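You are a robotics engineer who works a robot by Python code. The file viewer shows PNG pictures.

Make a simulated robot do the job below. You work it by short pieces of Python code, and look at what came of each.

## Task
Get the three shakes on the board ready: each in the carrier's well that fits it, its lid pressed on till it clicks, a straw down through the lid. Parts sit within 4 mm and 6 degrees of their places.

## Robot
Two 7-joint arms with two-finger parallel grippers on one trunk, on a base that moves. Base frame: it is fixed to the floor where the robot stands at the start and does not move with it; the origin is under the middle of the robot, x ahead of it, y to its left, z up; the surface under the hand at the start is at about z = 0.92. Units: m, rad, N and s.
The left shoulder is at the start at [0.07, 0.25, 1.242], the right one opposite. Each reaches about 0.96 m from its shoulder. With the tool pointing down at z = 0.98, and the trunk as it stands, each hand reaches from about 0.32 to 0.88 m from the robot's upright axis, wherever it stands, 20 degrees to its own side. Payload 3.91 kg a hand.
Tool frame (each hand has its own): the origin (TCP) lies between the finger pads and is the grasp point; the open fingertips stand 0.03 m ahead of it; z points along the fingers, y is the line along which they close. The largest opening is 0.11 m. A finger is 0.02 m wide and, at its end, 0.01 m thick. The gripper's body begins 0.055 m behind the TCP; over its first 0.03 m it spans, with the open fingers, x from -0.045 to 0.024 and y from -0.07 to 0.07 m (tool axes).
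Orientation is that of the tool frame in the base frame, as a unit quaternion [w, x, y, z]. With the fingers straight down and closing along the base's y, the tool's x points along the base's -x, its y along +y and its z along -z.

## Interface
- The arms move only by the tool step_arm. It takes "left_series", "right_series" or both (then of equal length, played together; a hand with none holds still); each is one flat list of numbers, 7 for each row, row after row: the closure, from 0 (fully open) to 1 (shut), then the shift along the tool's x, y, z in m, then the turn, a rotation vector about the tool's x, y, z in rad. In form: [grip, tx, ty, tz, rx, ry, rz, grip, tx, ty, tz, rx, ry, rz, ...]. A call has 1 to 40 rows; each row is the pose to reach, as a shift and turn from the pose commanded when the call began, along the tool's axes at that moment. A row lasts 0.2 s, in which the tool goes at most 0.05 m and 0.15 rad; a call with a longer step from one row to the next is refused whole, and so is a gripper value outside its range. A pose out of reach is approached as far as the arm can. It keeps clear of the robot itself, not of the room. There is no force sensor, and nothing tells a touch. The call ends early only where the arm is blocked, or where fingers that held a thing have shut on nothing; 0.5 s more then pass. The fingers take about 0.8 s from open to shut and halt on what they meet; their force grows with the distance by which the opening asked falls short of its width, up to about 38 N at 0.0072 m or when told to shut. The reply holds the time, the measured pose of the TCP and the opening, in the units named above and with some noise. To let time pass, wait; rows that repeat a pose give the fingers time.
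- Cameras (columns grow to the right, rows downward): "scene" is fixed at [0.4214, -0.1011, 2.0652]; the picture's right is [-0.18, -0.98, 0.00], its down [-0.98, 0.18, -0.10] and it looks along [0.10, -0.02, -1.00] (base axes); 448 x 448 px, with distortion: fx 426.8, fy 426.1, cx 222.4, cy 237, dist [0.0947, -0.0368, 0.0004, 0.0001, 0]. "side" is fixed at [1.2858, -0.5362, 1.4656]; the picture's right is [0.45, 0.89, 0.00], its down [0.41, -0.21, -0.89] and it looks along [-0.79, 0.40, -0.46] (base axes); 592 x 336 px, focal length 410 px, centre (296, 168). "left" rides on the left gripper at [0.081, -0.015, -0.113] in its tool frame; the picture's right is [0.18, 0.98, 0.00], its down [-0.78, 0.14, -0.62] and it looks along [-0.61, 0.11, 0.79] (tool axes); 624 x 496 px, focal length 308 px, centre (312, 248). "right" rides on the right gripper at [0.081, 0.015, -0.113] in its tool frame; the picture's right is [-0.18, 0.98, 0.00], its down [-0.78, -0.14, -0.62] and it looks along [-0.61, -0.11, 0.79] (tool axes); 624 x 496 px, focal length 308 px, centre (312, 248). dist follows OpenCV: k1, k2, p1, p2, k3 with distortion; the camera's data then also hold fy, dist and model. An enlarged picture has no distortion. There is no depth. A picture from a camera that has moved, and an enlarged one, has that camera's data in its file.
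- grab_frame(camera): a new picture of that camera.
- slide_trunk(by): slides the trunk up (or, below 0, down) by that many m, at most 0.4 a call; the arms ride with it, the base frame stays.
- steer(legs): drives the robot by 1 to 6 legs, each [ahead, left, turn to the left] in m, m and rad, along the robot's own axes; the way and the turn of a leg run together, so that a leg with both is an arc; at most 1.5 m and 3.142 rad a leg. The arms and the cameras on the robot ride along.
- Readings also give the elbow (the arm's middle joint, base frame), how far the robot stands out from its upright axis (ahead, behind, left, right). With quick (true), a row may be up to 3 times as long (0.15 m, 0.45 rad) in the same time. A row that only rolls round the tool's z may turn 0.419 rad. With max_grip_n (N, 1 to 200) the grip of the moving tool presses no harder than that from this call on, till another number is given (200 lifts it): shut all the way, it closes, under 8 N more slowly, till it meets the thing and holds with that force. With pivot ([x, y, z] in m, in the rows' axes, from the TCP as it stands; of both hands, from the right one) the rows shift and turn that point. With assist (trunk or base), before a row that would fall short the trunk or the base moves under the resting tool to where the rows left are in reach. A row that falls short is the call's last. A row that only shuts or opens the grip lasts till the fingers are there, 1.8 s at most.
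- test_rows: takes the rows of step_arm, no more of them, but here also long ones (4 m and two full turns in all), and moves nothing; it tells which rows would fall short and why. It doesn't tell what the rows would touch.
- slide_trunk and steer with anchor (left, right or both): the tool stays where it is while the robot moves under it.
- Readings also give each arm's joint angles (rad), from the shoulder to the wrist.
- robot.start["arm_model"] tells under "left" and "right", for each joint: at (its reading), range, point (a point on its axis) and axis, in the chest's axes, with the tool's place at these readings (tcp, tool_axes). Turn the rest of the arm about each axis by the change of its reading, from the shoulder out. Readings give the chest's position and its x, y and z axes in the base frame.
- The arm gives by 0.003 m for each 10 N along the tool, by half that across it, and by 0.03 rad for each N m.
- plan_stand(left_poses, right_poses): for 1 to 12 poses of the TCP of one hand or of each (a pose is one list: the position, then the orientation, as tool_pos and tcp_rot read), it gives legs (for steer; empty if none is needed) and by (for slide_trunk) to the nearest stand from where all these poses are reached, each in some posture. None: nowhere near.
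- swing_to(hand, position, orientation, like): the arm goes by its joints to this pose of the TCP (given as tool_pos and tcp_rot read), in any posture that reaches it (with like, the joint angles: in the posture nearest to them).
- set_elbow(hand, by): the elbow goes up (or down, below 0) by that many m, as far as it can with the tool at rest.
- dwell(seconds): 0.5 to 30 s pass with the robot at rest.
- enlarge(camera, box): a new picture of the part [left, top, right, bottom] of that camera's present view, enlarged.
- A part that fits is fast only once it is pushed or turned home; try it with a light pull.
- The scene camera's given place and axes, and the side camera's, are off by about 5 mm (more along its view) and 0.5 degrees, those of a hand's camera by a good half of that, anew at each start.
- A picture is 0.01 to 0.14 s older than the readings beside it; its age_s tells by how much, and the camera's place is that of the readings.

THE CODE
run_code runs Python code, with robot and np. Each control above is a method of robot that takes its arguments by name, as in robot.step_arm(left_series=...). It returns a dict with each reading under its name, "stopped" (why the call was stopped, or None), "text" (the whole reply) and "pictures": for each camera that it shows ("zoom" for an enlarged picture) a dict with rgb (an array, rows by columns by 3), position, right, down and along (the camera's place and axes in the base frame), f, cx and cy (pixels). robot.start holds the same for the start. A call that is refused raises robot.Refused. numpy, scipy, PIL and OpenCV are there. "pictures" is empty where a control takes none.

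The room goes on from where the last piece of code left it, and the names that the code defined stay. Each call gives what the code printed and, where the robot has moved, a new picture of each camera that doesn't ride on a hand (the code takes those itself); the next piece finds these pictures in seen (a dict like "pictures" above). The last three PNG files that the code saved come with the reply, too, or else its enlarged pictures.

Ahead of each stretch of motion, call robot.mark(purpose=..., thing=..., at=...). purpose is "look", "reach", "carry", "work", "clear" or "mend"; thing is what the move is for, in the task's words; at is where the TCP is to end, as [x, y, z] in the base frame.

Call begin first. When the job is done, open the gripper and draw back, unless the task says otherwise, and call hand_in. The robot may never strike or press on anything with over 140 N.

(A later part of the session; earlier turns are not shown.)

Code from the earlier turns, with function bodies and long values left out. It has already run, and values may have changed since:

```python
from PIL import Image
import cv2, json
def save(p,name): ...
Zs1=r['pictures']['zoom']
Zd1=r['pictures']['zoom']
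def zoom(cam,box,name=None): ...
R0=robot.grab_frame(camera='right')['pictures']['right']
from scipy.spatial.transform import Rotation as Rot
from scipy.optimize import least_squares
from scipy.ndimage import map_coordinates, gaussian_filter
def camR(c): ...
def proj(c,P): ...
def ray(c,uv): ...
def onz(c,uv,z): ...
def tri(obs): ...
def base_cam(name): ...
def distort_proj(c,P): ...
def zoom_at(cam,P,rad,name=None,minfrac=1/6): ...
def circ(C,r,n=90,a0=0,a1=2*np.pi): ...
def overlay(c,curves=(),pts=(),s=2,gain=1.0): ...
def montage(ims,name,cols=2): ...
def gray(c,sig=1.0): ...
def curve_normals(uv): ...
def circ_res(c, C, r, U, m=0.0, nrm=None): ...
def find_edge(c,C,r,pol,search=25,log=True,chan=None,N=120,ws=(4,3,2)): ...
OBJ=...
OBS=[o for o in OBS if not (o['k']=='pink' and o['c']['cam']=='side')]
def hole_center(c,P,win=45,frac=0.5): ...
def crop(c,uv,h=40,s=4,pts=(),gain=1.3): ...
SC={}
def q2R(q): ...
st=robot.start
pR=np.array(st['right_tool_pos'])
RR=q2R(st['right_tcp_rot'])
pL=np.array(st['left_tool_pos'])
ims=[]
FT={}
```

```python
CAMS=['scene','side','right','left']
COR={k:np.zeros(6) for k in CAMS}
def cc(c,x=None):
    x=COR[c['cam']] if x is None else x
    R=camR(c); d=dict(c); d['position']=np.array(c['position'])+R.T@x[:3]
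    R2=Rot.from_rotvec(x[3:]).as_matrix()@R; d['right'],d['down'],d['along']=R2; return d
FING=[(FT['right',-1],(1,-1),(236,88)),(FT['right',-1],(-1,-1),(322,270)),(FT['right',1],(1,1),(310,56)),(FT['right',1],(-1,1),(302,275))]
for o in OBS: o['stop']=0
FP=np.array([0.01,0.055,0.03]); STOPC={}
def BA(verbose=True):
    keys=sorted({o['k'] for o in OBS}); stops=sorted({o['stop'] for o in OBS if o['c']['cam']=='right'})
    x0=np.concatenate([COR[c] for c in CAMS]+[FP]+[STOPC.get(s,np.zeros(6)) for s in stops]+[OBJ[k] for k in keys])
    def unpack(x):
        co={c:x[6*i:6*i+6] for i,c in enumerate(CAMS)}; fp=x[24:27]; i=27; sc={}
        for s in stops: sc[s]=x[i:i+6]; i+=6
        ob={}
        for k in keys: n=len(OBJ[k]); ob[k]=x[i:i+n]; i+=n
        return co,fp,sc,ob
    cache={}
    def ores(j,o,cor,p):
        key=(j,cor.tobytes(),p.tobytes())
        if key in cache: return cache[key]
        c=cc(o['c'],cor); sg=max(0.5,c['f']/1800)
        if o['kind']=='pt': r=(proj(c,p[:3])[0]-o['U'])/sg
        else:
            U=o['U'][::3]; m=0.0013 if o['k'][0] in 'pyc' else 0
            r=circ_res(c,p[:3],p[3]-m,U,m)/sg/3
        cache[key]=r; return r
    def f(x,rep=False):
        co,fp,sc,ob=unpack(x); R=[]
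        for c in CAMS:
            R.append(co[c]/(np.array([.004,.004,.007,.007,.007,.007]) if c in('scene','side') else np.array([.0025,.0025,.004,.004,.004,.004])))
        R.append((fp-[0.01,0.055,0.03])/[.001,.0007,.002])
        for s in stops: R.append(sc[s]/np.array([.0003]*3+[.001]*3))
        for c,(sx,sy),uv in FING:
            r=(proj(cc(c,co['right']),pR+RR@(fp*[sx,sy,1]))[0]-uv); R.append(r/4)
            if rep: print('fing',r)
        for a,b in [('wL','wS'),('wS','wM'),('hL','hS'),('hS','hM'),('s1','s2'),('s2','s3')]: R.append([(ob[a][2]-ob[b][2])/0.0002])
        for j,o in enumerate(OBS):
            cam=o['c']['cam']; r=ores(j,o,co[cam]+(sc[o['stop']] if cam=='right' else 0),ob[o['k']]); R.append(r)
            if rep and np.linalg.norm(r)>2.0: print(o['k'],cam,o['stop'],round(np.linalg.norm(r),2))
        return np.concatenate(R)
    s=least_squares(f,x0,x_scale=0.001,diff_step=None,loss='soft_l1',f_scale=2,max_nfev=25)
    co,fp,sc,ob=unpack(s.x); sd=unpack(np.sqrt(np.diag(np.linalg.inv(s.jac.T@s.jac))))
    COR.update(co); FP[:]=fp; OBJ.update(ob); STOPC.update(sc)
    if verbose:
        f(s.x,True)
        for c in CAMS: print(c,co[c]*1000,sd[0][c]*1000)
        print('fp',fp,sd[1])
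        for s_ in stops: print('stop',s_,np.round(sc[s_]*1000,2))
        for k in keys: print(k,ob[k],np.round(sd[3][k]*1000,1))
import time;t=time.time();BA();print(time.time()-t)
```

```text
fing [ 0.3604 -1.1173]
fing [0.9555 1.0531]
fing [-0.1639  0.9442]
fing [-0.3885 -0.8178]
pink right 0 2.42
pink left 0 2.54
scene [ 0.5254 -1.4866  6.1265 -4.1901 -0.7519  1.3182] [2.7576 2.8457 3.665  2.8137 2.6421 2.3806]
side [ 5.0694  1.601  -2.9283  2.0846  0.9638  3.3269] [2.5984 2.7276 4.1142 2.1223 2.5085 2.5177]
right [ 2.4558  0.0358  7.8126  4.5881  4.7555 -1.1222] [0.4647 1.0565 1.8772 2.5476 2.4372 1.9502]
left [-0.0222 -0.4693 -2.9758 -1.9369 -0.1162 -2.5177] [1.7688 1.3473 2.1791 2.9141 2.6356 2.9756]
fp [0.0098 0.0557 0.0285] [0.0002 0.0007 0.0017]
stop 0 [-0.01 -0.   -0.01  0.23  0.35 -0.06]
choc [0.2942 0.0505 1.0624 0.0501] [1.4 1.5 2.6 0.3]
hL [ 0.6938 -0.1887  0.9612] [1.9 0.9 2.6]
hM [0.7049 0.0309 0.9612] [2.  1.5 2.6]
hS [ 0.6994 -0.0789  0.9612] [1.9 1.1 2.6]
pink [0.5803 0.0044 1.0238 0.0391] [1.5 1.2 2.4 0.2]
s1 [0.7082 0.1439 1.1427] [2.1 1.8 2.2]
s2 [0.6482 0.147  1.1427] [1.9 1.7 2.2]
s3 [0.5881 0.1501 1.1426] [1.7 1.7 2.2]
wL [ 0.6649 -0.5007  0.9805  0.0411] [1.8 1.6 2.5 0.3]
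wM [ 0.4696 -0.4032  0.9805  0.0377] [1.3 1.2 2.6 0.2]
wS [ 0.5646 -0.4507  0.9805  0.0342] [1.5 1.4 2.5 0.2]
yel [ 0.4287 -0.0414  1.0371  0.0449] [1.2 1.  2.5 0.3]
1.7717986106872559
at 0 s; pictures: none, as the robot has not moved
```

```python
R0down=np.diag([-1.,1,-1])
def Ryaw(deg): return Rot.from_euler('z',deg,degrees=True).as_matrix()@R0down
CMD={'right':[pR.copy(),R0down.copy()],'left':[pL.copy(),R0down.copy()]}
def rows(hand,poses):
    p0,R0_=CMD[hand]; out=[]
    for g,p,R in poses:
        out+= [float(np.clip(g,0,1))]+list(map(float,R0_.T@(np.array(p)-p0)))+list(map(float,Rot.from_matrix(R0_.T@R).as_rotvec()))
    return out
def test(poses,hand='right'):
    r=robot.test_rows(**{hand+'_series':rows(hand,poses)}); print(r['text']); return r
for yaw in (-26.5,0,30,60,90):
    print('choc',yaw); test([(0,[0.294,0.05,1.15],Ryaw(yaw)),(0,[0.294,0.05,1.06],Ryaw(yaw)),(0,[0.294,0.05,1.22],Ryaw(yaw))])
for n,p in [('s1',[0.708,0.144,1.13]),('s3',[0.588,0.15,1.13]),('hM',[0.705,0.031,0.97]),('wL',[0.665,-0.5,1.07]),('wM',[0.47,-0.403,1.04])]:
    print(n); test([(0,p,Ryaw(-26.5)),(0,[p[0],p[1],1.2],Ryaw(-26.5)),(0,[p[0],p[1],1.3],Ryaw(-26.5))])
```

```text
choc -26.5
every row is in reach
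choc 0
every row is in reach
choc 30
every row is in reach
choc 60
every row is in reach
choc 90
every row is in reach
s1
right hand would fall short: row 3 (row 3: joint 2 at its end (1 is at the shoulder); short by 0.063 m and 0.0 rad; the last pose is in reach with the trunk moved by 0.1 m; with assist the robot looks for a place from which the rows are in reach)
s3
right hand would fall short: row 1, 2, 3 (row 1: the arm would meet the other arm; short by 0.046 m and 0.052 rad; the last pose is in reach with the trunk moved by -0.05 m; with assist the robot looks for a place from which the rows are in reach)
hM
every row is in reach
wL
every row is in reach
wM
every row is in reach
at 0 s; pictures: scene, side
```

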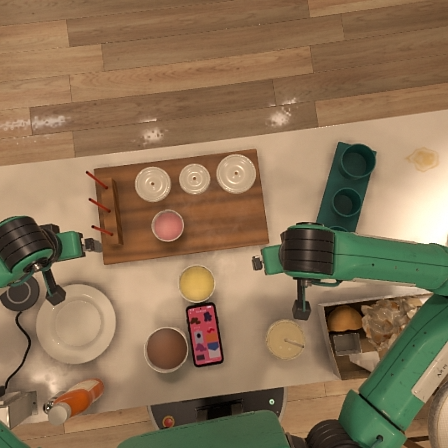

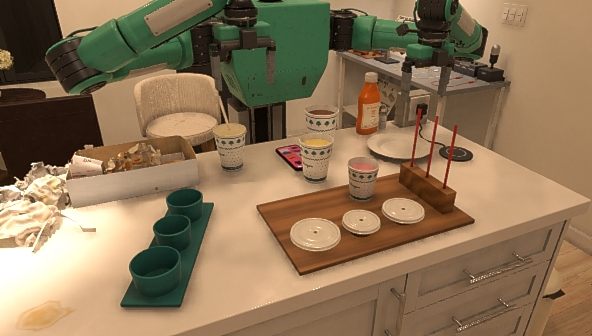

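```python
sd=base_cam('side'); print('wall foot',onz(sd,(566,238),0),onz(sd,(590,251),0),'counter corner',onz(sd,(588,200),0.92))
from scipy.spatial.transform import Slerp
GR={'right':0.0,'left':0.0}
def gw(w): return 1-w/0.11
def blend(pts,rad):
    pts=[np.array(p,float) for p in pts]; out=[pts[0]]
    rad=np.broadcast_to(rad,max(len(pts)-2,1))
    for i in range(1,len(pts)-1):
        a,b,c=pts[i-1],pts[i],pts[i+1]; la,lc=np.linalg.norm(a-b),np.linalg.norm(c-b)
        ra=min(rad[i-1],la*(1 if i==1 else .5)); rc=min(rad[i-1],lc*(1 if i==len(pts)-2 else .5))
        A=b+(a-b)/la*ra; C=b+(c-b)/lc*rc
        for t in np.linspace(0,1,30): out.append((1-t)**2*A+2*t*(1-t)*b+t*t*C)
    out.append(pts[-1]); return np.array(out)
def path(hand,pts,R=None,g=None,v=0.22,a=0.45,rad=0.05,n=None,gspan=(0,0.8),rspan=(0,0.9)):
    p0,R0_=CMD[hand]; P=blend([p0]+list(pts),rad); s=np.r_[0,np.cumsum(np.linalg.norm(np.diff(P,axis=0),axis=1))]; L=max(s[-1],1e-9)
    vv=min(v,np.sqrt(L*a)); ta=vv/a; T=L/vv+ta
    R=R0_ if R is None else R; ang=Rot.from_matrix(R0_.T@R).magnitude()
    if n is None: n=max(int(np.ceil(T/0.2)),int(np.ceil(ang/0.07)),1)
    t=np.arange(1,n+1)/n*T
    d=np.where(t<ta,.5*a*t*t,np.where(t<T-ta,.5*a*ta*ta+vv*(t-ta),L-.5*a*(T-t)**2))
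    sl=Slerp([0,1],Rot.from_matrix([R0_,R])); g0=GR[hand]; g=g0 if g is None else g
    fr=lambda x,sp:float(np.clip((x/L-sp[0])/(sp[1]-sp[0]),0,1))
    return [(g0+(g-g0)*fr(x,gspan),np.array([np.interp(x,s,P[:,k]) for k in range(3)]),sl(fr(x,rspan)).as_matrix()) for x in d]
LAST=robot.start; STOP=0; POSE={0:(pR,RR)}
def run(right=None,left=None,**kw):
    global LAST,STOP
    args=dict(kw)
    if right: args['right_series']=rows('right',right)
    if left: args['left_series']=rows('left',left)
    r=robot.step_arm(**args); LAST=r; STOP+=1
    for h,ps in (('right',right),('left',left)):
        if ps:
            CMD[h]=[np.array(ps[-1][1],float),ps[-1][2]]; GR[h]=ps[-1][0]
            p=np.array(r[h+'_tool_pos']); R=q2R(r[h+'_tcp_rot'])
            print(h,'pos',p,'err mm',np.round((p-CMD[h][0])*1000,1),'rot err mrad',np.round(Rot.from_matrix(R@CMD[h][1].T).as_rotvec()*1000,1),'w',r[h+'_gripper_width'],'q',r[h+'_joint angles'],'elbow',r[h+'_elbow'])
    POSE[STOP]=(np.array(r['right_tool_pos']),q2R(r['right_tcp_rot']))
    print('stop#',STOP,'stopped:',r['stopped'],'clock',r['clock'],'chest',r['chest position'],'base',r['robot x, y, heading'])
    if r['stopped']: print(r['text'])
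    return r
YAW=-26.5; RW=Ryaw(YAW)
pr=path('right',[[0.575,-0.005,1.15],[0.580,0.004,1.085]],R=RW,rad=0.08)
pl=path('left',[[0.53,0.26,1.205],[0.50,0.40,1.22]],n=len(pr),rad=0.06)
print(len(pr)); print(robot.test_rows(right_series=rows('right',pr),left_series=rows('left',pl))['text'])
```

```text
wall foot [0.2549 1.7557 0.    ] [0.3908 1.7596 0.    ] counter corner [0.8277 0.5199 0.92  ]
10
every row is in reach
at 0 s; pictures: scene, side
```

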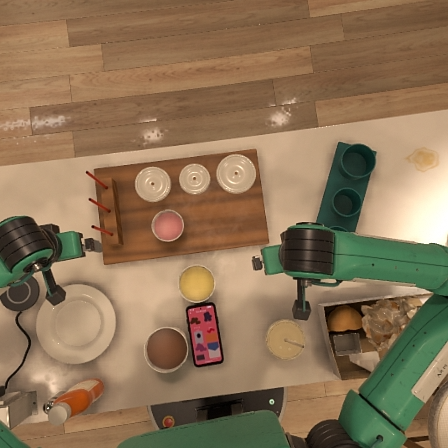

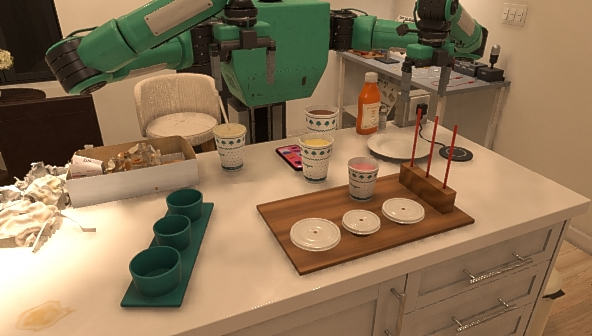

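```python
robot.mark(purpose='reach',thing='small pink shake',at=[0.580,0.004,1.028])
r=run(right=pr,left=pl)
print(r['pictures'].keys())
h=base_cam('right'); h['cam']='right'
print(h['position'],POSE[STOP][1].T@(h['position']-POSE[STOP][0]), RR.T@(R0['position']-pR))
Image.fromarray(overlay(cc(h),curves=[circ(OBJ['pink'][:3],OBJ['pink'][3]),[OBJ['hL'],OBJ['hS'],OBJ['hM']]],s=2)).save('a.png')
```

```text
right pos [0.5807 0.0043 1.0881] err mm [0.7 0.3 3.1] rot err mrad [0.9 3.9 2.6] w 0.11 q [1.653, 0.298, -1.576, 1.595, -1.492, 1.587, -1.382] elbow [0.4562, -0.3465, 1.2713]
left pos [0.4984 0.3993 1.2203] err mm [-1.6 -0.7  0.3] rot err mrad [0. 2. 2.] w 0.1098 q [1.765, 1.206, -1.337, 1.902, -1.361, 1.936, -2.4] elbow [0.227, 0.6166, 1.2776]
stop# 1 stopped: None clock 3.1 chest [0.0056, 0.002, 1.2405] base [-0.0001, -0.0001, 0.0]
dict_keys([])
[0.5143 0.0528 1.2025] [ 0.0815  0.0139 -0.1141] [ 0.0819  0.0147 -0.1156]
at 3 s; pictures: scene, side, a.png
```

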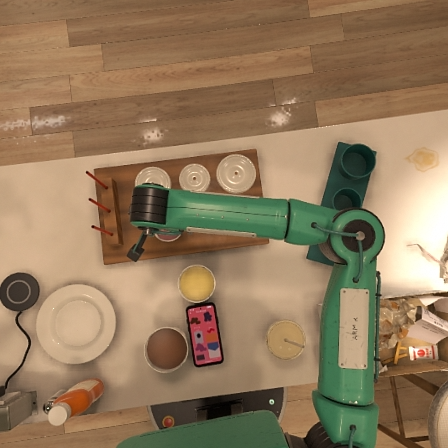

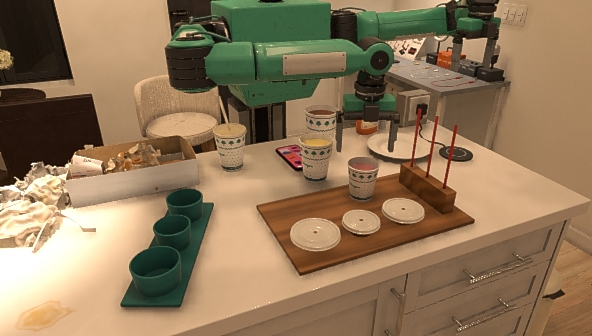

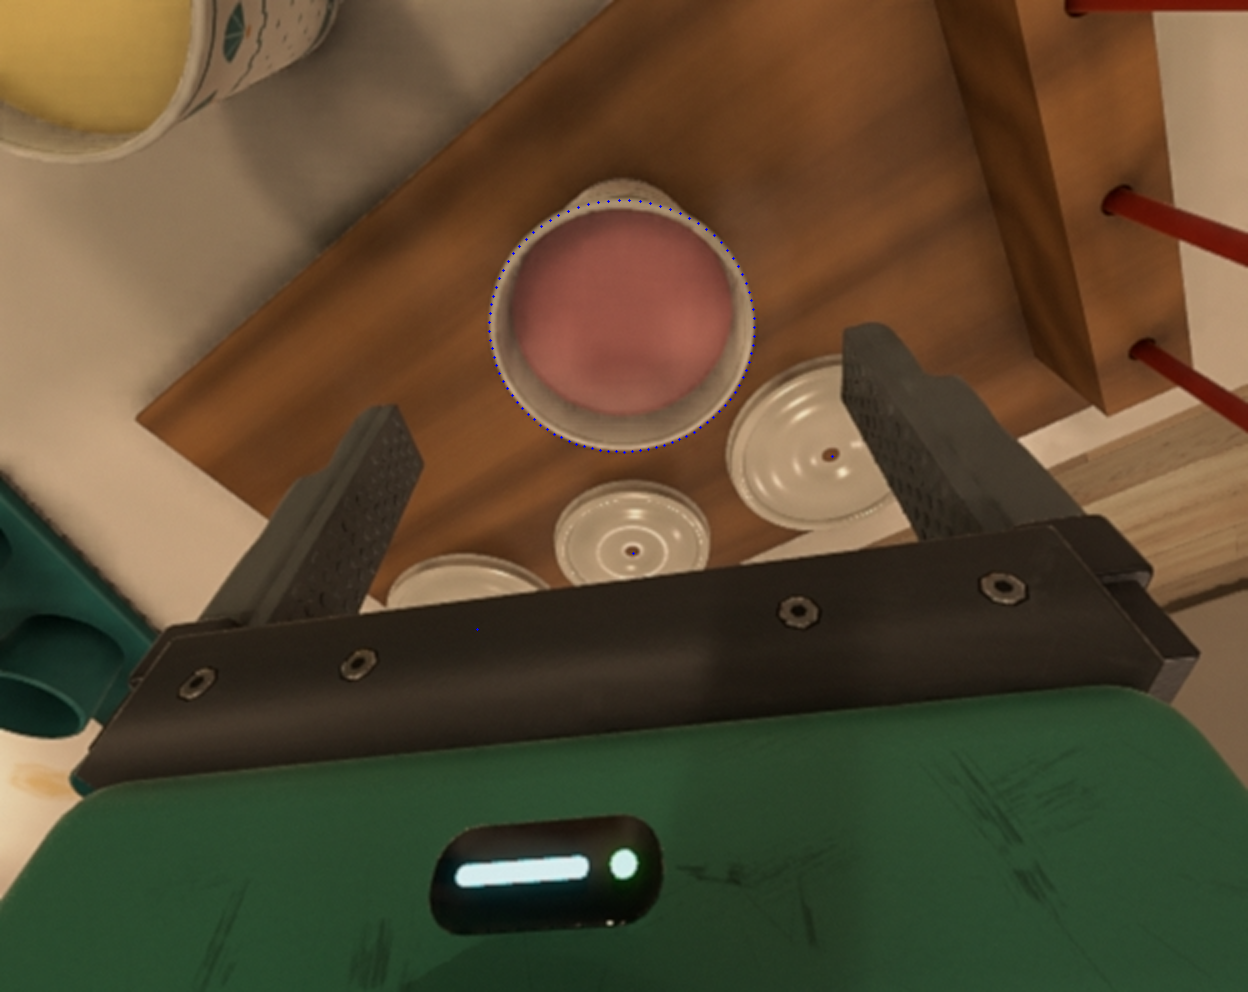

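```python
HC={0:R0,1:h}
def upd_off():
    global OFFp,OFFR,pR,RR
    ks=[k for k in HC]
    OFFR=Rot.from_matrix([POSE[k][1].T@camR(HC[k]).T for k in ks]).mean().as_matrix()
    ps=np.array([(camR(HC[k]).T@OFFR.T).T@(HC[k]['position']-POSE[k][0]) for k in ks]); OFFp=ps.mean(0)
    pR,RR=tool_of(R0); return ps
def tool_of(c):
    R=camR(c).T@OFFR.T; return np.array(c['position'])-R@OFFp,R
print(upd_off(),OFFR.T)
def add_circ(k,cam,search=12,keep=True):
    o=OBJ[k]; c=zoom_at(cam,o[:3],o[3]*1.5)
    U,x=find_edge(cc(c),o[:3],o[3],1 if k[0]=='w' else -1,search=search); print(k,cam,len(U),x)
    if keep: OBS.append(dict(k=k,c=c,U=U,kind='circ',stop=STOP))
    return overlay(c,pts=[U],s=1,gain=1.4)
def add_hole(k,cam,win=60):
    c=zoom_at(cam,OBJ[k],0.015); uv,st=hole_center(cc(c),OBJ[k],win=win); print(k,cam,uv,proj(cc(c),OBJ[k])[0],st[2:4])
    OBS.append(dict(k=k,c=c,U=uv,kind='pt',stop=STOP)); return overlay(c,pts=[uv],s=1,gain=1.2)
ims=[add_circ('pink','right'),add_hole('hS','right'),add_hole('hM','right')]
montage(ims,'a.png',2)
BA()
```

```text
[[ 0.082   0.0147 -0.1156]
 [ 0.0814  0.0139 -0.1141]] [[-0.1791  0.9838 -0.0001]
 [-0.7747 -0.1411 -0.6163]
 [-0.6064 -0.1103  0.7875]]
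pink right 113 [0.5799 0.0047 0.039 ]
hS right [306.6836 239.4775] [307.5117 244.0677] [46 34]
hM right [319.912  231.8749] [321.3589 234.8253] [55 45]
fing [ 0.3971 -0.6935]
fing [1.098  1.4036]
fing [-0.2256  0.5718]
fing [-0.2755 -1.1467]
pink right 0 2.55
pink left 0 2.55
scene [-0.2495 -1.4355  5.0375 -3.8922 -1.2127  1.9183] [2.6404 2.7802 2.7538 2.63   2.4536 1.9925]
side [ 5.7856  1.6308 -3.6115  2.0138  1.5477  3.0596] [2.4255 2.3993 2.0829 2.0261 2.4279 2.1572]
right [2.8861 0.187  7.3031 4.0659 5.0196 0.0581] [0.3488 0.9913 1.7345 1.9764 1.7026 1.5816]
left [ 0.7817 -0.6885 -2.9531 -2.071   0.0486 -2.6878] [1.0214 1.1477 1.8485 2.7754 1.9908 2.7673]
fp [0.0098 0.0557 0.0286] [0.0002 0.0006 0.0017]
stop 0 [-0.03 -0.05  0.03  0.03  0.43 -0.11]
stop 1 [ 0.01  0.05 -0.04  0.18 -0.03  0.07]
choc [0.2936 0.051  1.0623 0.0501] [1.1 1.  2.1 0.3]
hL [ 0.6937 -0.1883  0.9608] [0.9 0.6 1.9]
hM [0.7048 0.0314 0.9608] [0.9 0.7 1.9]
hS [ 0.6991 -0.0784  0.9608] [0.8 0.6 1.9]
pink [0.58   0.005  1.0234 0.0391] [0.8 0.6 1.8 0.1]
s1 [0.708  0.1447 1.1425] [1.1 0.9 1.9]
s2 [0.648  0.1478 1.1425] [1.  0.9 1.9]
s3 [0.5878 0.1508 1.1425] [1.  0.8 1.9]
wL [ 0.6649 -0.5007  0.9805  0.0411] [1.2 1.  1.9 0.2]
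wM [ 0.4694 -0.4032  0.9804  0.0377] [1.  0.8 1.9 0.1]
wS [ 0.5645 -0.4507  0.9805  0.0342] [1.1 0.9 1.9 0.2]
yel [ 0.4283 -0.0409  1.0369  0.045 ] [0.9 0.7 1.9 0.2]
at 3 s; pictures: a.png
```

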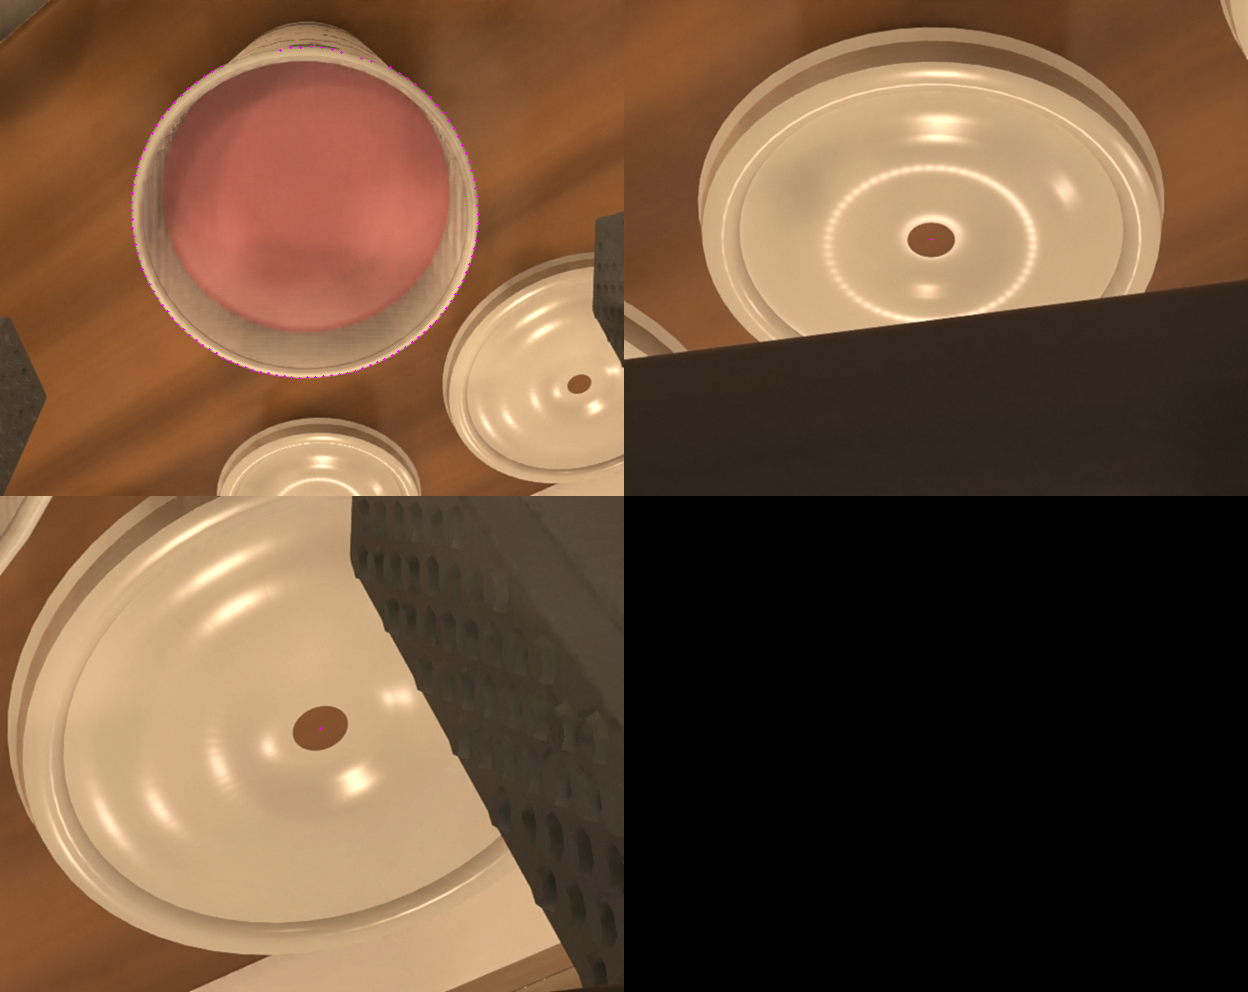

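```python
ims=[]
for k,zb,rb in [('pink',0.931,0.026),('yel',0.92,0.029)]:
    o=OBJ[k]; c=cc(zoom_at('side',[o[0],o[1],0.95],0.05))
    ims.append(overlay(c,curves=[circ([o[0],o[1],zb],rb)],s=1,gain=1.6))
for k,rb in [('wM',0.031),('wL',0.0345)]:
    for ob in OBS:
        if ob['k']==k:
            o=OBJ[k]; ims.append(overlay(cc(ob['c']),curves=[circ([o[0],o[1],0.93],rb,50)],s=1,gain=3.5))
montage(ims,'a.png',2)
Zs1['cam']='scene';Zd1['cam']='side'
print(tri([(cc(Zs1),(404,231)),(cc(Zd1),(154,200)),(cc(h),(68,209))]))
```

```text
(array([ 0.4988, -0.2419,  0.9302]), array([0.0004, 0.001 , 0.0009]))
at 3 s; pictures: a.png
```

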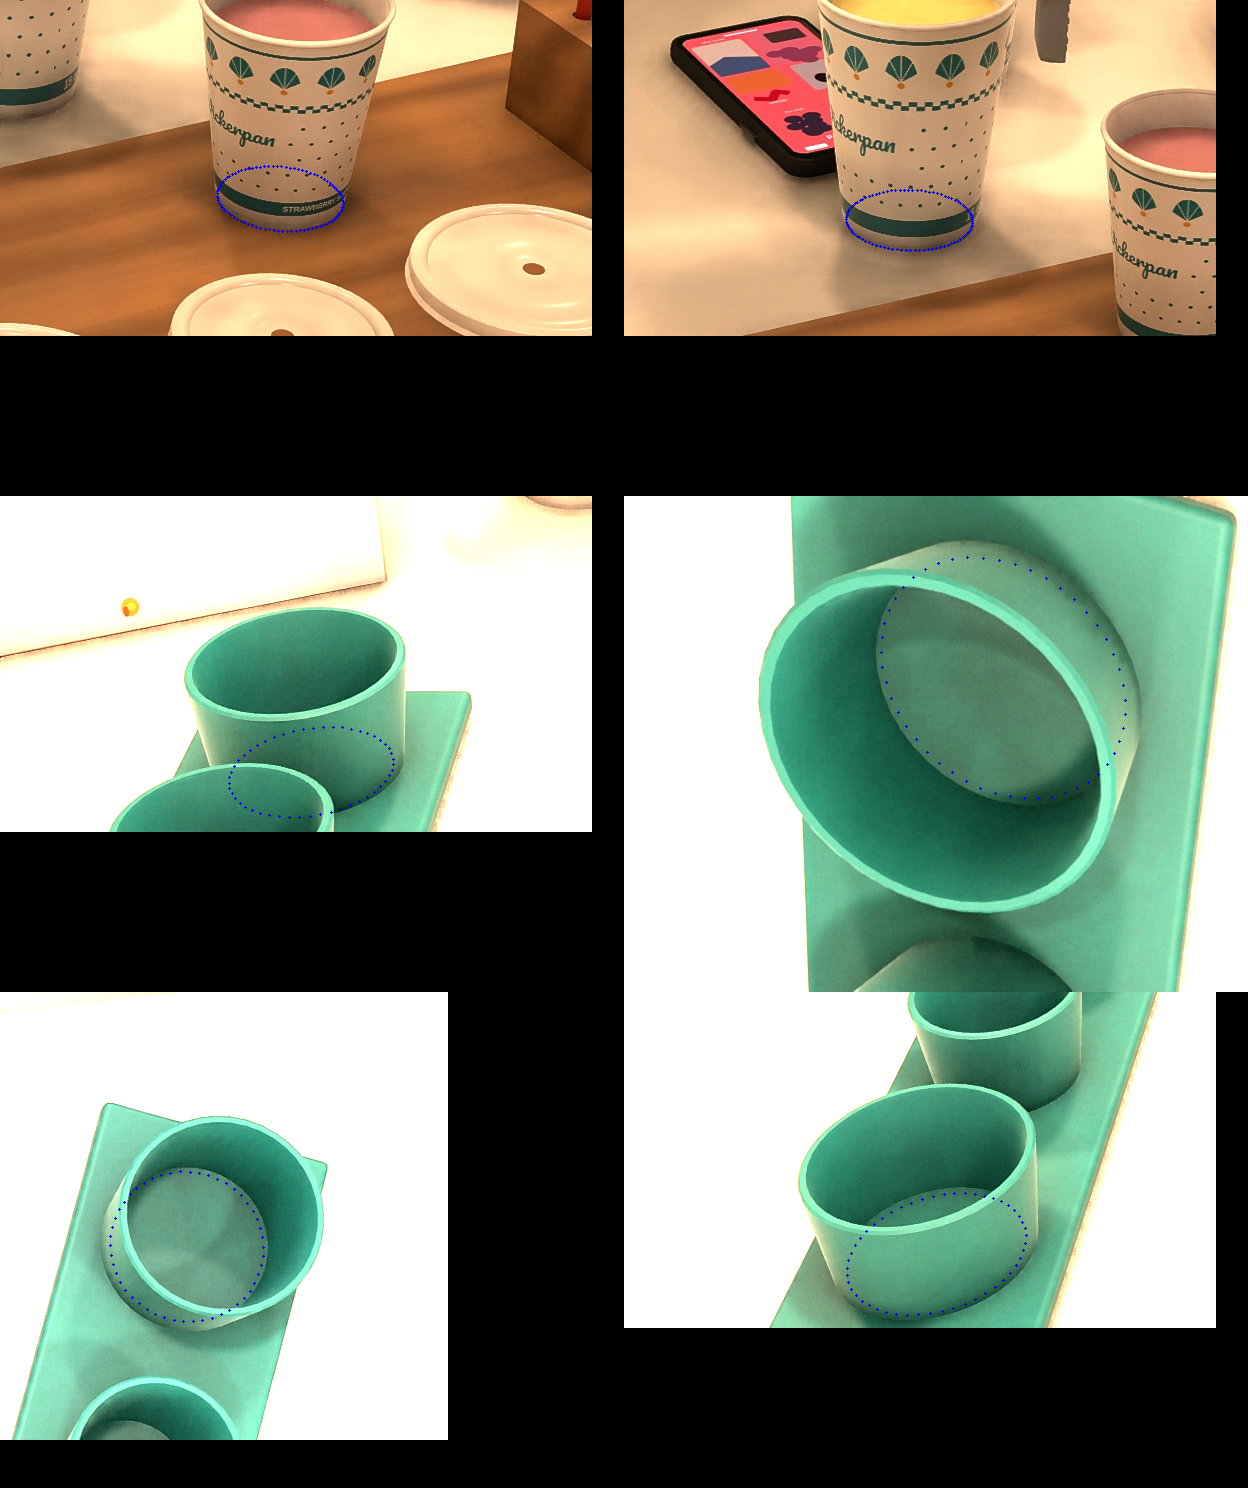

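```python
CMD['right'][0]=CMD['right'][0]+np.array([0.0003,0,0.0025])
def look(name=None,curves=(),s=1):
    h=base_cam('right'); h['cam']='right'; HC[STOP]=h; ps=upd_off(); p,R=tool_of(h)
    print('off',ps[-1],'mean',OFFp,'tool',p,'err',np.round((p-CMD['right'][0])*1000,1),np.round(Rot.from_matrix(R@CMD['right'][1].T).as_rotvec()*1000,1))
    if name: Image.fromarray(overlay(cc(h),curves=curves,s=s)).save(name)
    return h
def grip(g): return [(g,CMD['right'][0].copy(),CMD['right'][1])]
P=np.array([0.580,0.005,1.028])
ps=path('right',[P],g=gw(0.098),v=0.12,a=0.35)
ps+=[(1.0,P,RW)]
r=run(right=ps,max_grip_n=14)
h=look('a.png',[circ(OBJ['pink'][:3],OBJ['pink'][3])])
```

```text
right pos [0.5787 0.0049 1.0266] err mm [-1.3 -0.1 -1.4] rot err mrad [-1.   4.4  0.2] w 0.0749 q [1.583, 0.293, -1.642, 1.599, -1.562, 1.503, -1.374] elbow [0.4615, -0.3473, 1.2452]
stop# 2 stopped: None clock 6.7 chest [0.0056, 0.002, 1.2406] base [-0.0001, -0.0001, 0.0]
off [ 0.0819  0.015  -0.1135] mean [ 0.0818  0.0145 -0.1144] tool [0.5788 0.0054 1.0257] err [-1.2  0.4 -2.3] [-1.4  5.   1.8]
at 7 s; pictures: scene, side, a.png
```

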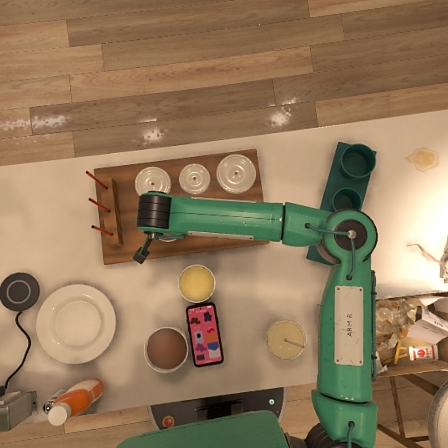

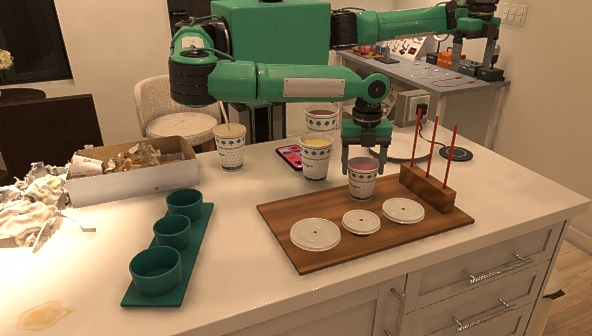

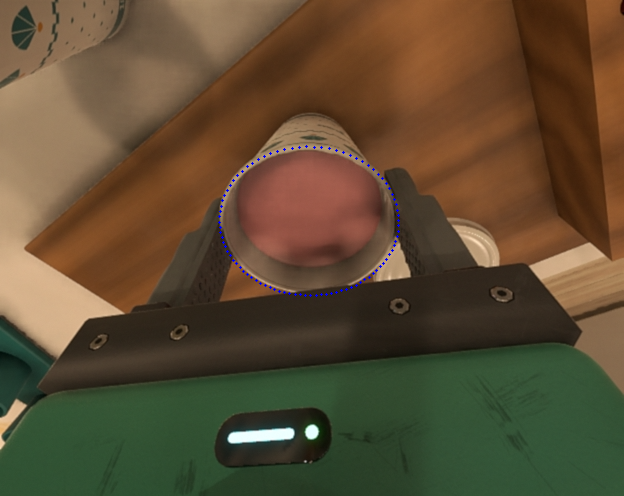

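```python
w=OBJ['wS']
robot.mark(purpose='carry',thing='small pink shake',at=[float(w[0]),float(w[1]),1.028])
ps=path('right',[[0.58,0.005,1.115],[w[0],w[1],1.115],[w[0],w[1],1.088]],v=0.2,a=0.3,rad=[0.05,0.03])
r=run(right=ps)
h=look()
c=zoom_at('side',[w[0],w[1],1.02],0.1)
p,R=tool_of(h)
montage([overlay(cc(h),curves=[circ(p+[0,0,-0.003],OBJ['pink'][3]),circ(w[:3],w[3])],s=1),overlay(cc(c),curves=[circ(w[:3],w[3]),circ(p+[0,0,-0.095],.026)],s=1)],'a.png')
```

```text
right pos [ 0.571  -0.1928  1.1163] err mm [  6.5 257.9  28.3] rot err mrad [0.9 3.9 2.6] w 0.0602 q [1.693, 0.754, -1.557, 1.822, -1.461, 1.639, -1.609] elbow [0.3706, -0.5107, 1.281]
stop# 3 stopped: stopped in row 9 (right hand): the held thing left the tool; the commanded pose is now the measured one clock 9.1 chest [0.0049, 0.0011, 1.2423] base [-0.0001, -0.0001, 0.0]
clock: 9.1
left_tool_pos: [0.4989, 0.3998, 1.2198]
left_tcp_rot: [-0.001, -0.001, 1.0, 0.0]
left_gripper_width: 0.1098
left_joint angles: [1.792, 1.21, -1.375, 1.901, -1.358, 1.922, -2.405]
left_elbow: [0.2241, 0.6191, 1.2826]
right_tool_pos: [0.571, -0.1928, 1.1163]
right_tcp_rot: [-0.002, 0.228, 0.974, 0.0]
right_gripper_width: 0.0602
right_joint angles: [1.693, 0.754, -1.557, 1.822, -1.461, 1.639, -1.609]
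right_elbow: [0.3706, -0.5107, 1.281]
right joints allow a turn about the tool's z of: [4.538, -1.396]
trunk travel left (down, up): [-0.677, 0.263]
robot x, y, heading: [-0.0001, -0.0001, 0.0]
stands out: [0.624, 0.29, 0.695, 0.579]
chest position: [0.0049, 0.0011, 1.2423]
chest axes: [[1.0, 0.0, -0.0037], [0.0, 1.0, -0.0011], [0.0037, 0.0011, 1.0]]
stopped in row 9 (right hand): the held thing left the tool; the commanded pose is now the measured one
off [ 0.0805  0.0138 -0.1145] mean [ 0.0814  0.0143 -0.1145] tool [ 0.5716 -0.1937  1.1163] err [  7.  257.   28.3] [2.1 4.3 1.6]
at 9 s; pictures: scene, side, a.png
```

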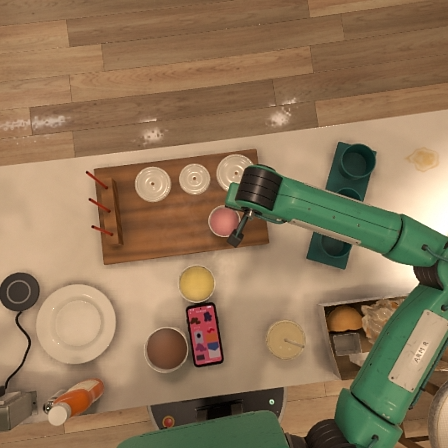

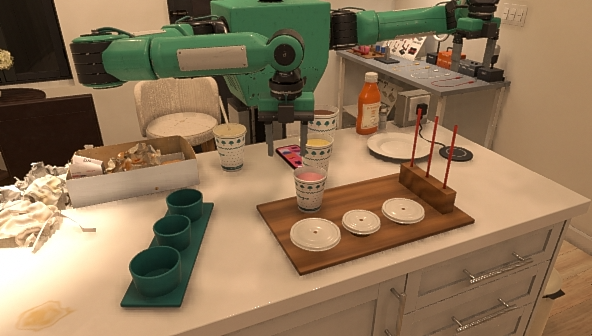

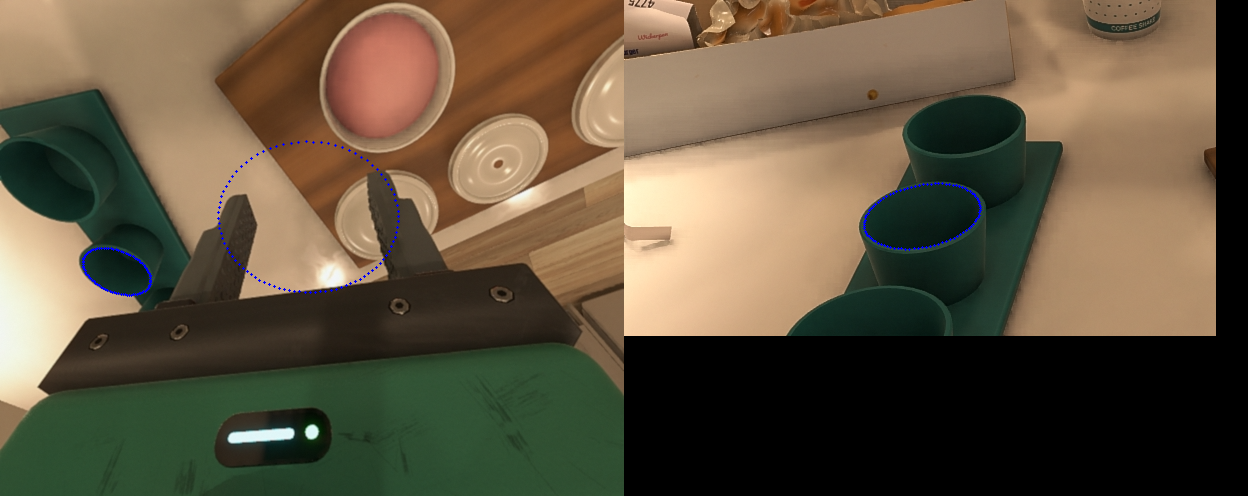

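```python
p,R=tool_of(h); CMD['right']=[p.copy(),R.copy()]
print(onz(cc(h),(388,76),1.0234))
OBJ['pink2']=np.r_[onz(cc(h),(388,78),1.0234),0.0391]
ims=[add_circ('pink2','right',search=25,keep=False),add_circ('pink2','scene',search=25,keep=False)]
montage(ims,'a.png')
c=zoom('side',[250,150,400,235]); Image.fromarray(overlay(c,s=2,gain=1.4)).save('b.png')
c=zoom('scene',[140,170,270,280]); Image.fromarray(overlay(c,s=2,gain=1.3)).save('c.png')
```

```text
[ 0.5617 -0.1296  1.0234]
pink2 right 119 [ 0.5662 -0.1335  0.0393]
pink2 scene 88 [ 0.5661 -0.1334  0.0393]
at 13 s; pictures: a.png, b.png, c.png
```

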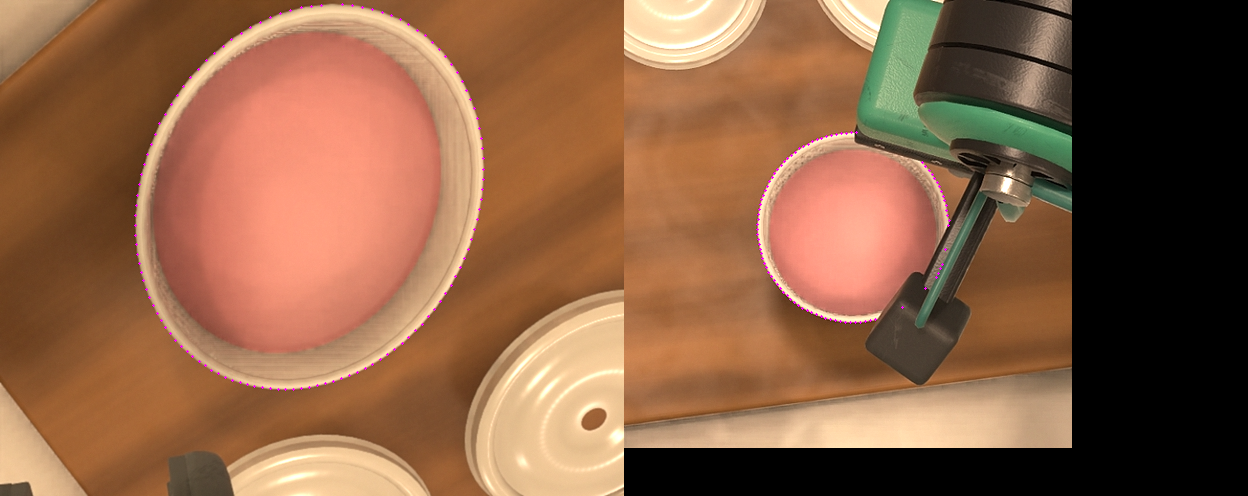

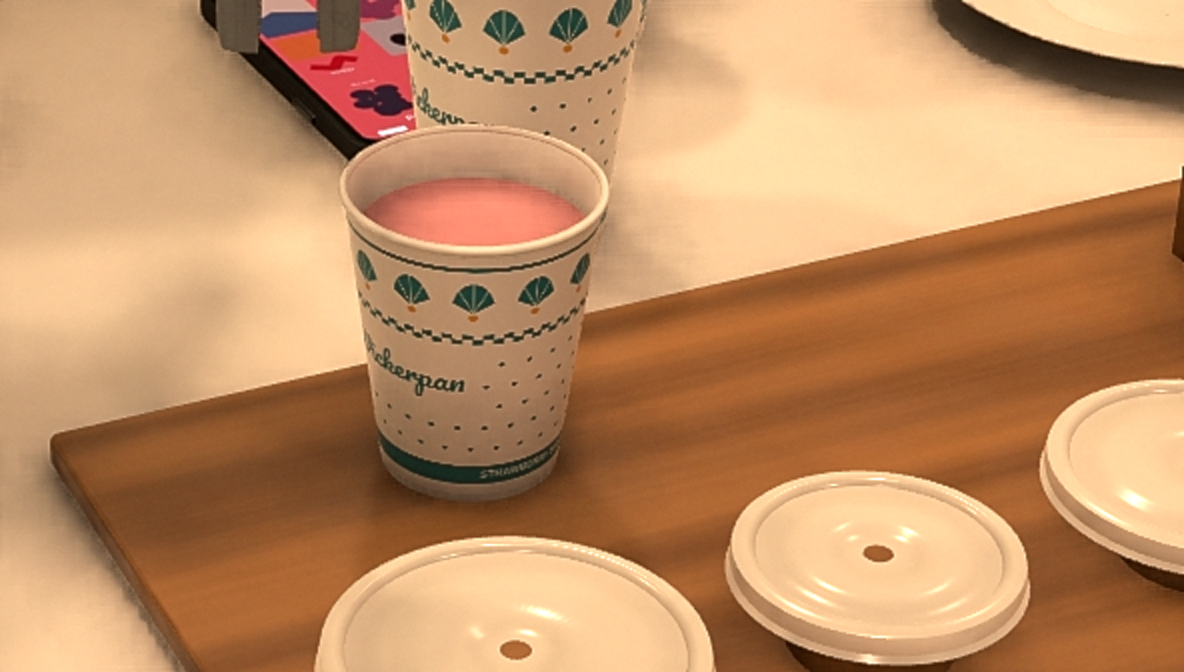

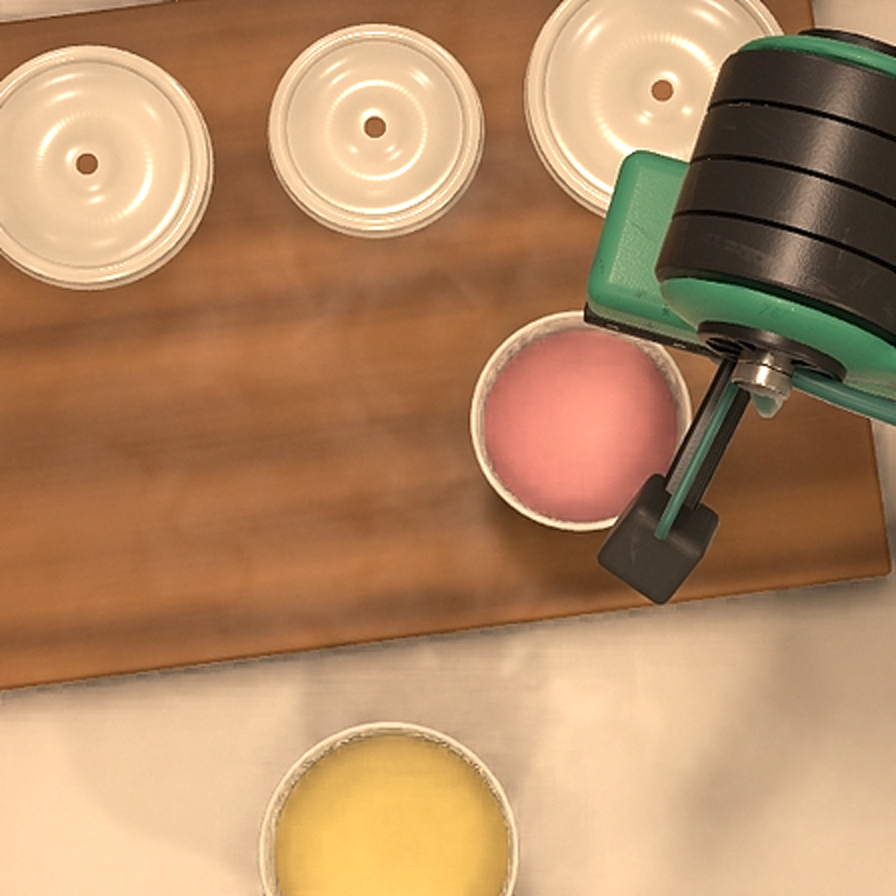

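```python
h=look('a.png',[circ([0.5662,-0.1335,1.0234],0.0391),[OBJ['hL'],OBJ['hS'],OBJ['hM']]],s=2)
ims=[add_hole('hS','right'),add_circ('wS','right'),add_circ('wM','right')]
montage(ims,'b.png',2)
p,R=tool_of(h); CMD['right']=[p.copy(),R.copy()]
r=test([(0,p,R)]); print({k:v for k,v in r.items() if k!='pictures'})
```

```text
off [ 0.0798  0.0127 -0.1143] mean [ 0.0813  0.0139 -0.1144] tool [ 0.5718 -0.1946  1.1162] err [ 0.3 -0.9 -0.2] [ 3.1 -4.2  0.5]
hS right [325.4869 227.4028] [334.2755 225.0765] [58 53]
wS right 120 [ 0.5642 -0.4509  0.0342]
wM right 101 [ 0.4694 -0.4035  0.0376]
every row is in reach
{'stopped': None, 'text': 'every row is in reach', 'every row is in reach': ''}
at 13 s; pictures: scene, side, a.png, b.png
```

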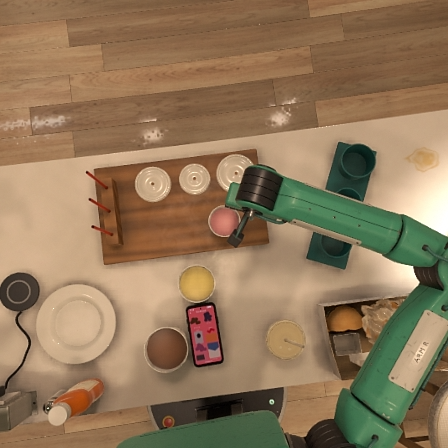

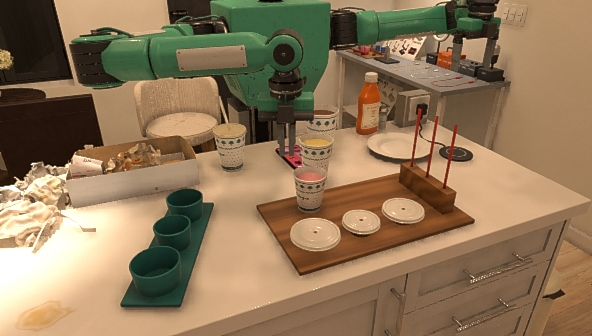

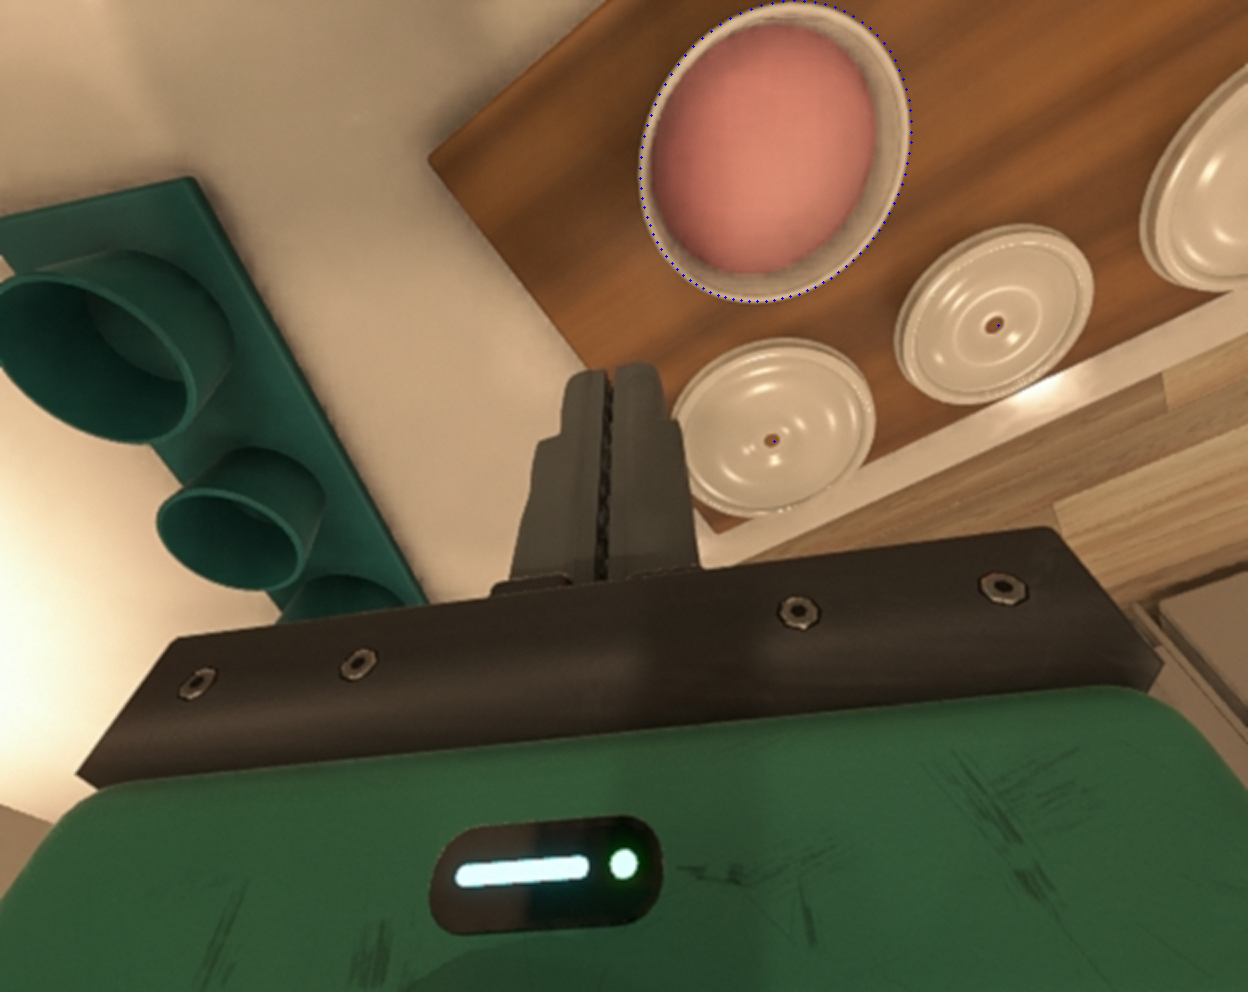

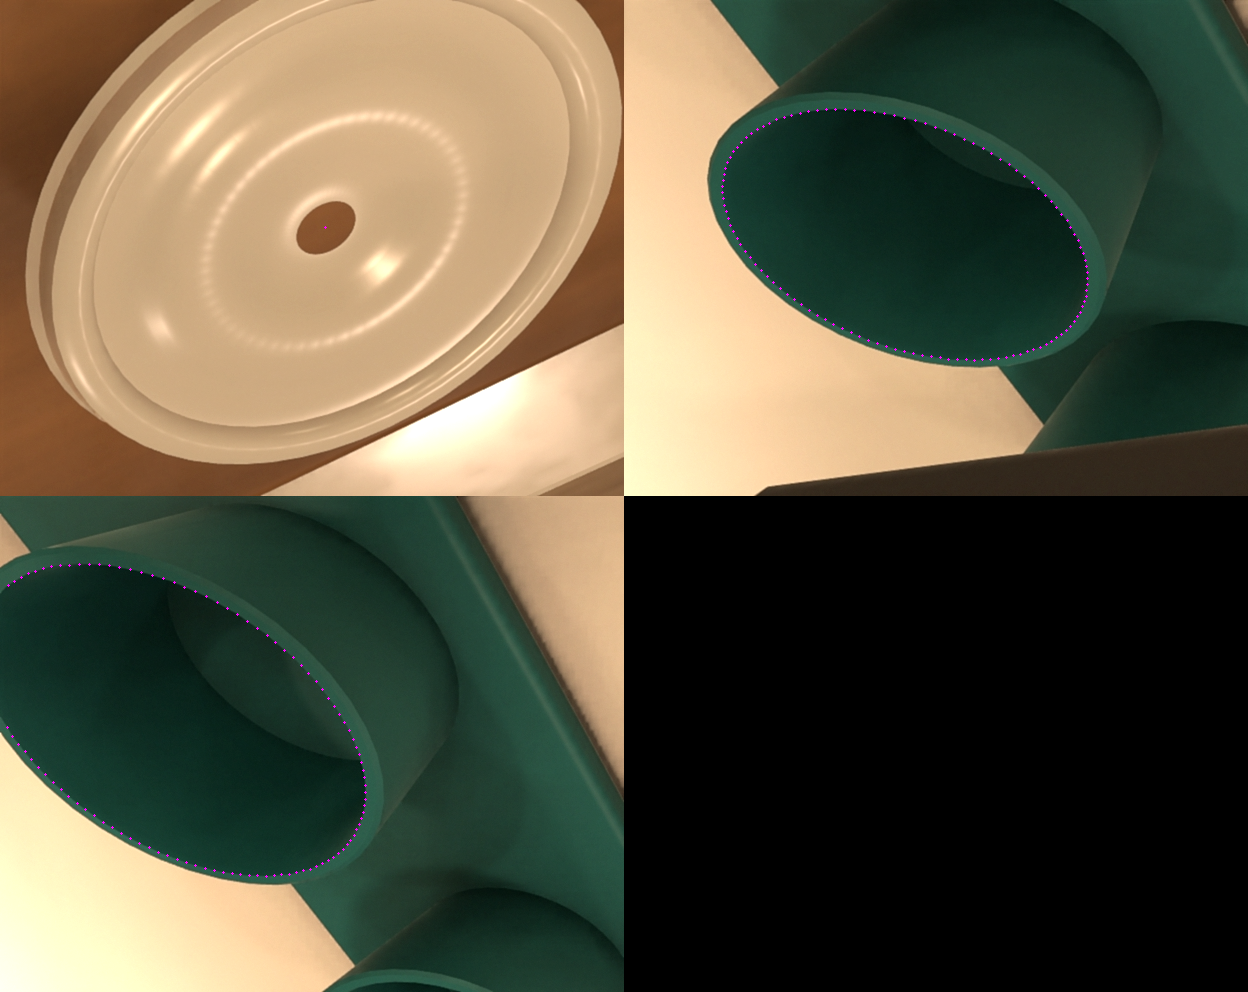

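```python
OBJ['pink2']=np.array([0.5662,-0.1335,1.0234,0.0391])
add_circ('pink2','right');add_circ('pink2','scene');add_hole('hL','right')
BA()
c=zoom('right',[256,160,360,243],'a.png'); c['cam']='right'; CL=c
p,R=tool_of(h)
box=np.array([[0.01,0,z] for z in np.linspace(-.03,.03,13)]+[[0.01,y,.03] for y in np.linspace(-.01,.01,9)])
Image.fromarray(overlay(cc(c),curves=[p+box@R.T],s=1,gain=1.6)).save('a.png')
```

```text
pink2 right 116 [ 0.5663 -0.1341  0.0391]
pink2 scene 90 [ 0.5661 -0.1334  0.0392]
hL right [311.1521 233.8647] [316.5416 233.6568] [49 41]
fing [ 0.666  -0.3197]
fing [1.288  1.9193]
fing [-0.2555  0.4632]
fing [-0.4187 -1.3477]
pink right 0 2.57
pink left 0 2.62
scene [-0.3321 -1.0881  3.1129 -3.6547 -1.2495  1.4272] [2.5348 2.7083 2.542  2.5432 2.3525 1.785 ]
side [ 4.8772  1.7038 -5.0248  1.8496  0.8232  3.278 ] [2.1917 2.2928 1.747  1.9289 2.2322 1.867 ]
right [ 2.8321  0.0211  6.3069  3.5017  4.7112 -0.2479] [0.3324 0.9564 1.6993 1.5882 1.6052 1.4194]
left [ 1.5464 -0.6374 -3.9007 -2.4565 -0.2661 -2.9054] [0.9942 1.1284 1.8255 2.6549 1.95   2.721 ]
fp [0.0098 0.0559 0.0291] [0.0002 0.0006 0.0016]
stop 0 [-0.14 -0.08  0.09  0.01  0.91 -0.23]
stop 1 [-0.03  0.03  0.07  0.07  0.13  0.07]
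stop 3 [ 0.13  0.01 -0.2   0.03 -0.56  0.05]
choc [0.2927 0.0515 1.0622 0.0502] [1.1 0.9 2.  0.3]
hL [ 0.6934 -0.1883  0.9605] [0.8 0.6 1.8]
hM [0.7047 0.0318 0.9606] [0.9 0.7 1.8]
hS [ 0.6989 -0.0783  0.9605] [0.8 0.6 1.8]
pink [0.5795 0.0053 1.0235 0.0392] [0.7 0.6 1.8 0.1]
pink2 [ 0.5657 -0.1332  1.024   0.0392] [0.9 0.5 2.4 0.3]
s1 [0.7079 0.1452 1.1427] [1.1 0.9 1.9]
s2 [0.6478 0.1483 1.1427] [1.  0.9 1.9]
s3 [0.5875 0.1514 1.1427] [1.  0.8 1.9]
wL [ 0.6645 -0.5014  0.98    0.0412] [1.  0.8 1.8 0.2]
wM [ 0.4687 -0.4037  0.98    0.0378] [0.9 0.7 1.8 0.1]
wS [ 0.5639 -0.4513  0.98    0.0343] [0.9 0.7 1.8 0.1]
yel [ 0.4275 -0.0406  1.0368  0.045 ] [0.8 0.7 1.9 0.2]
at 13 s; pictures: a.png
```

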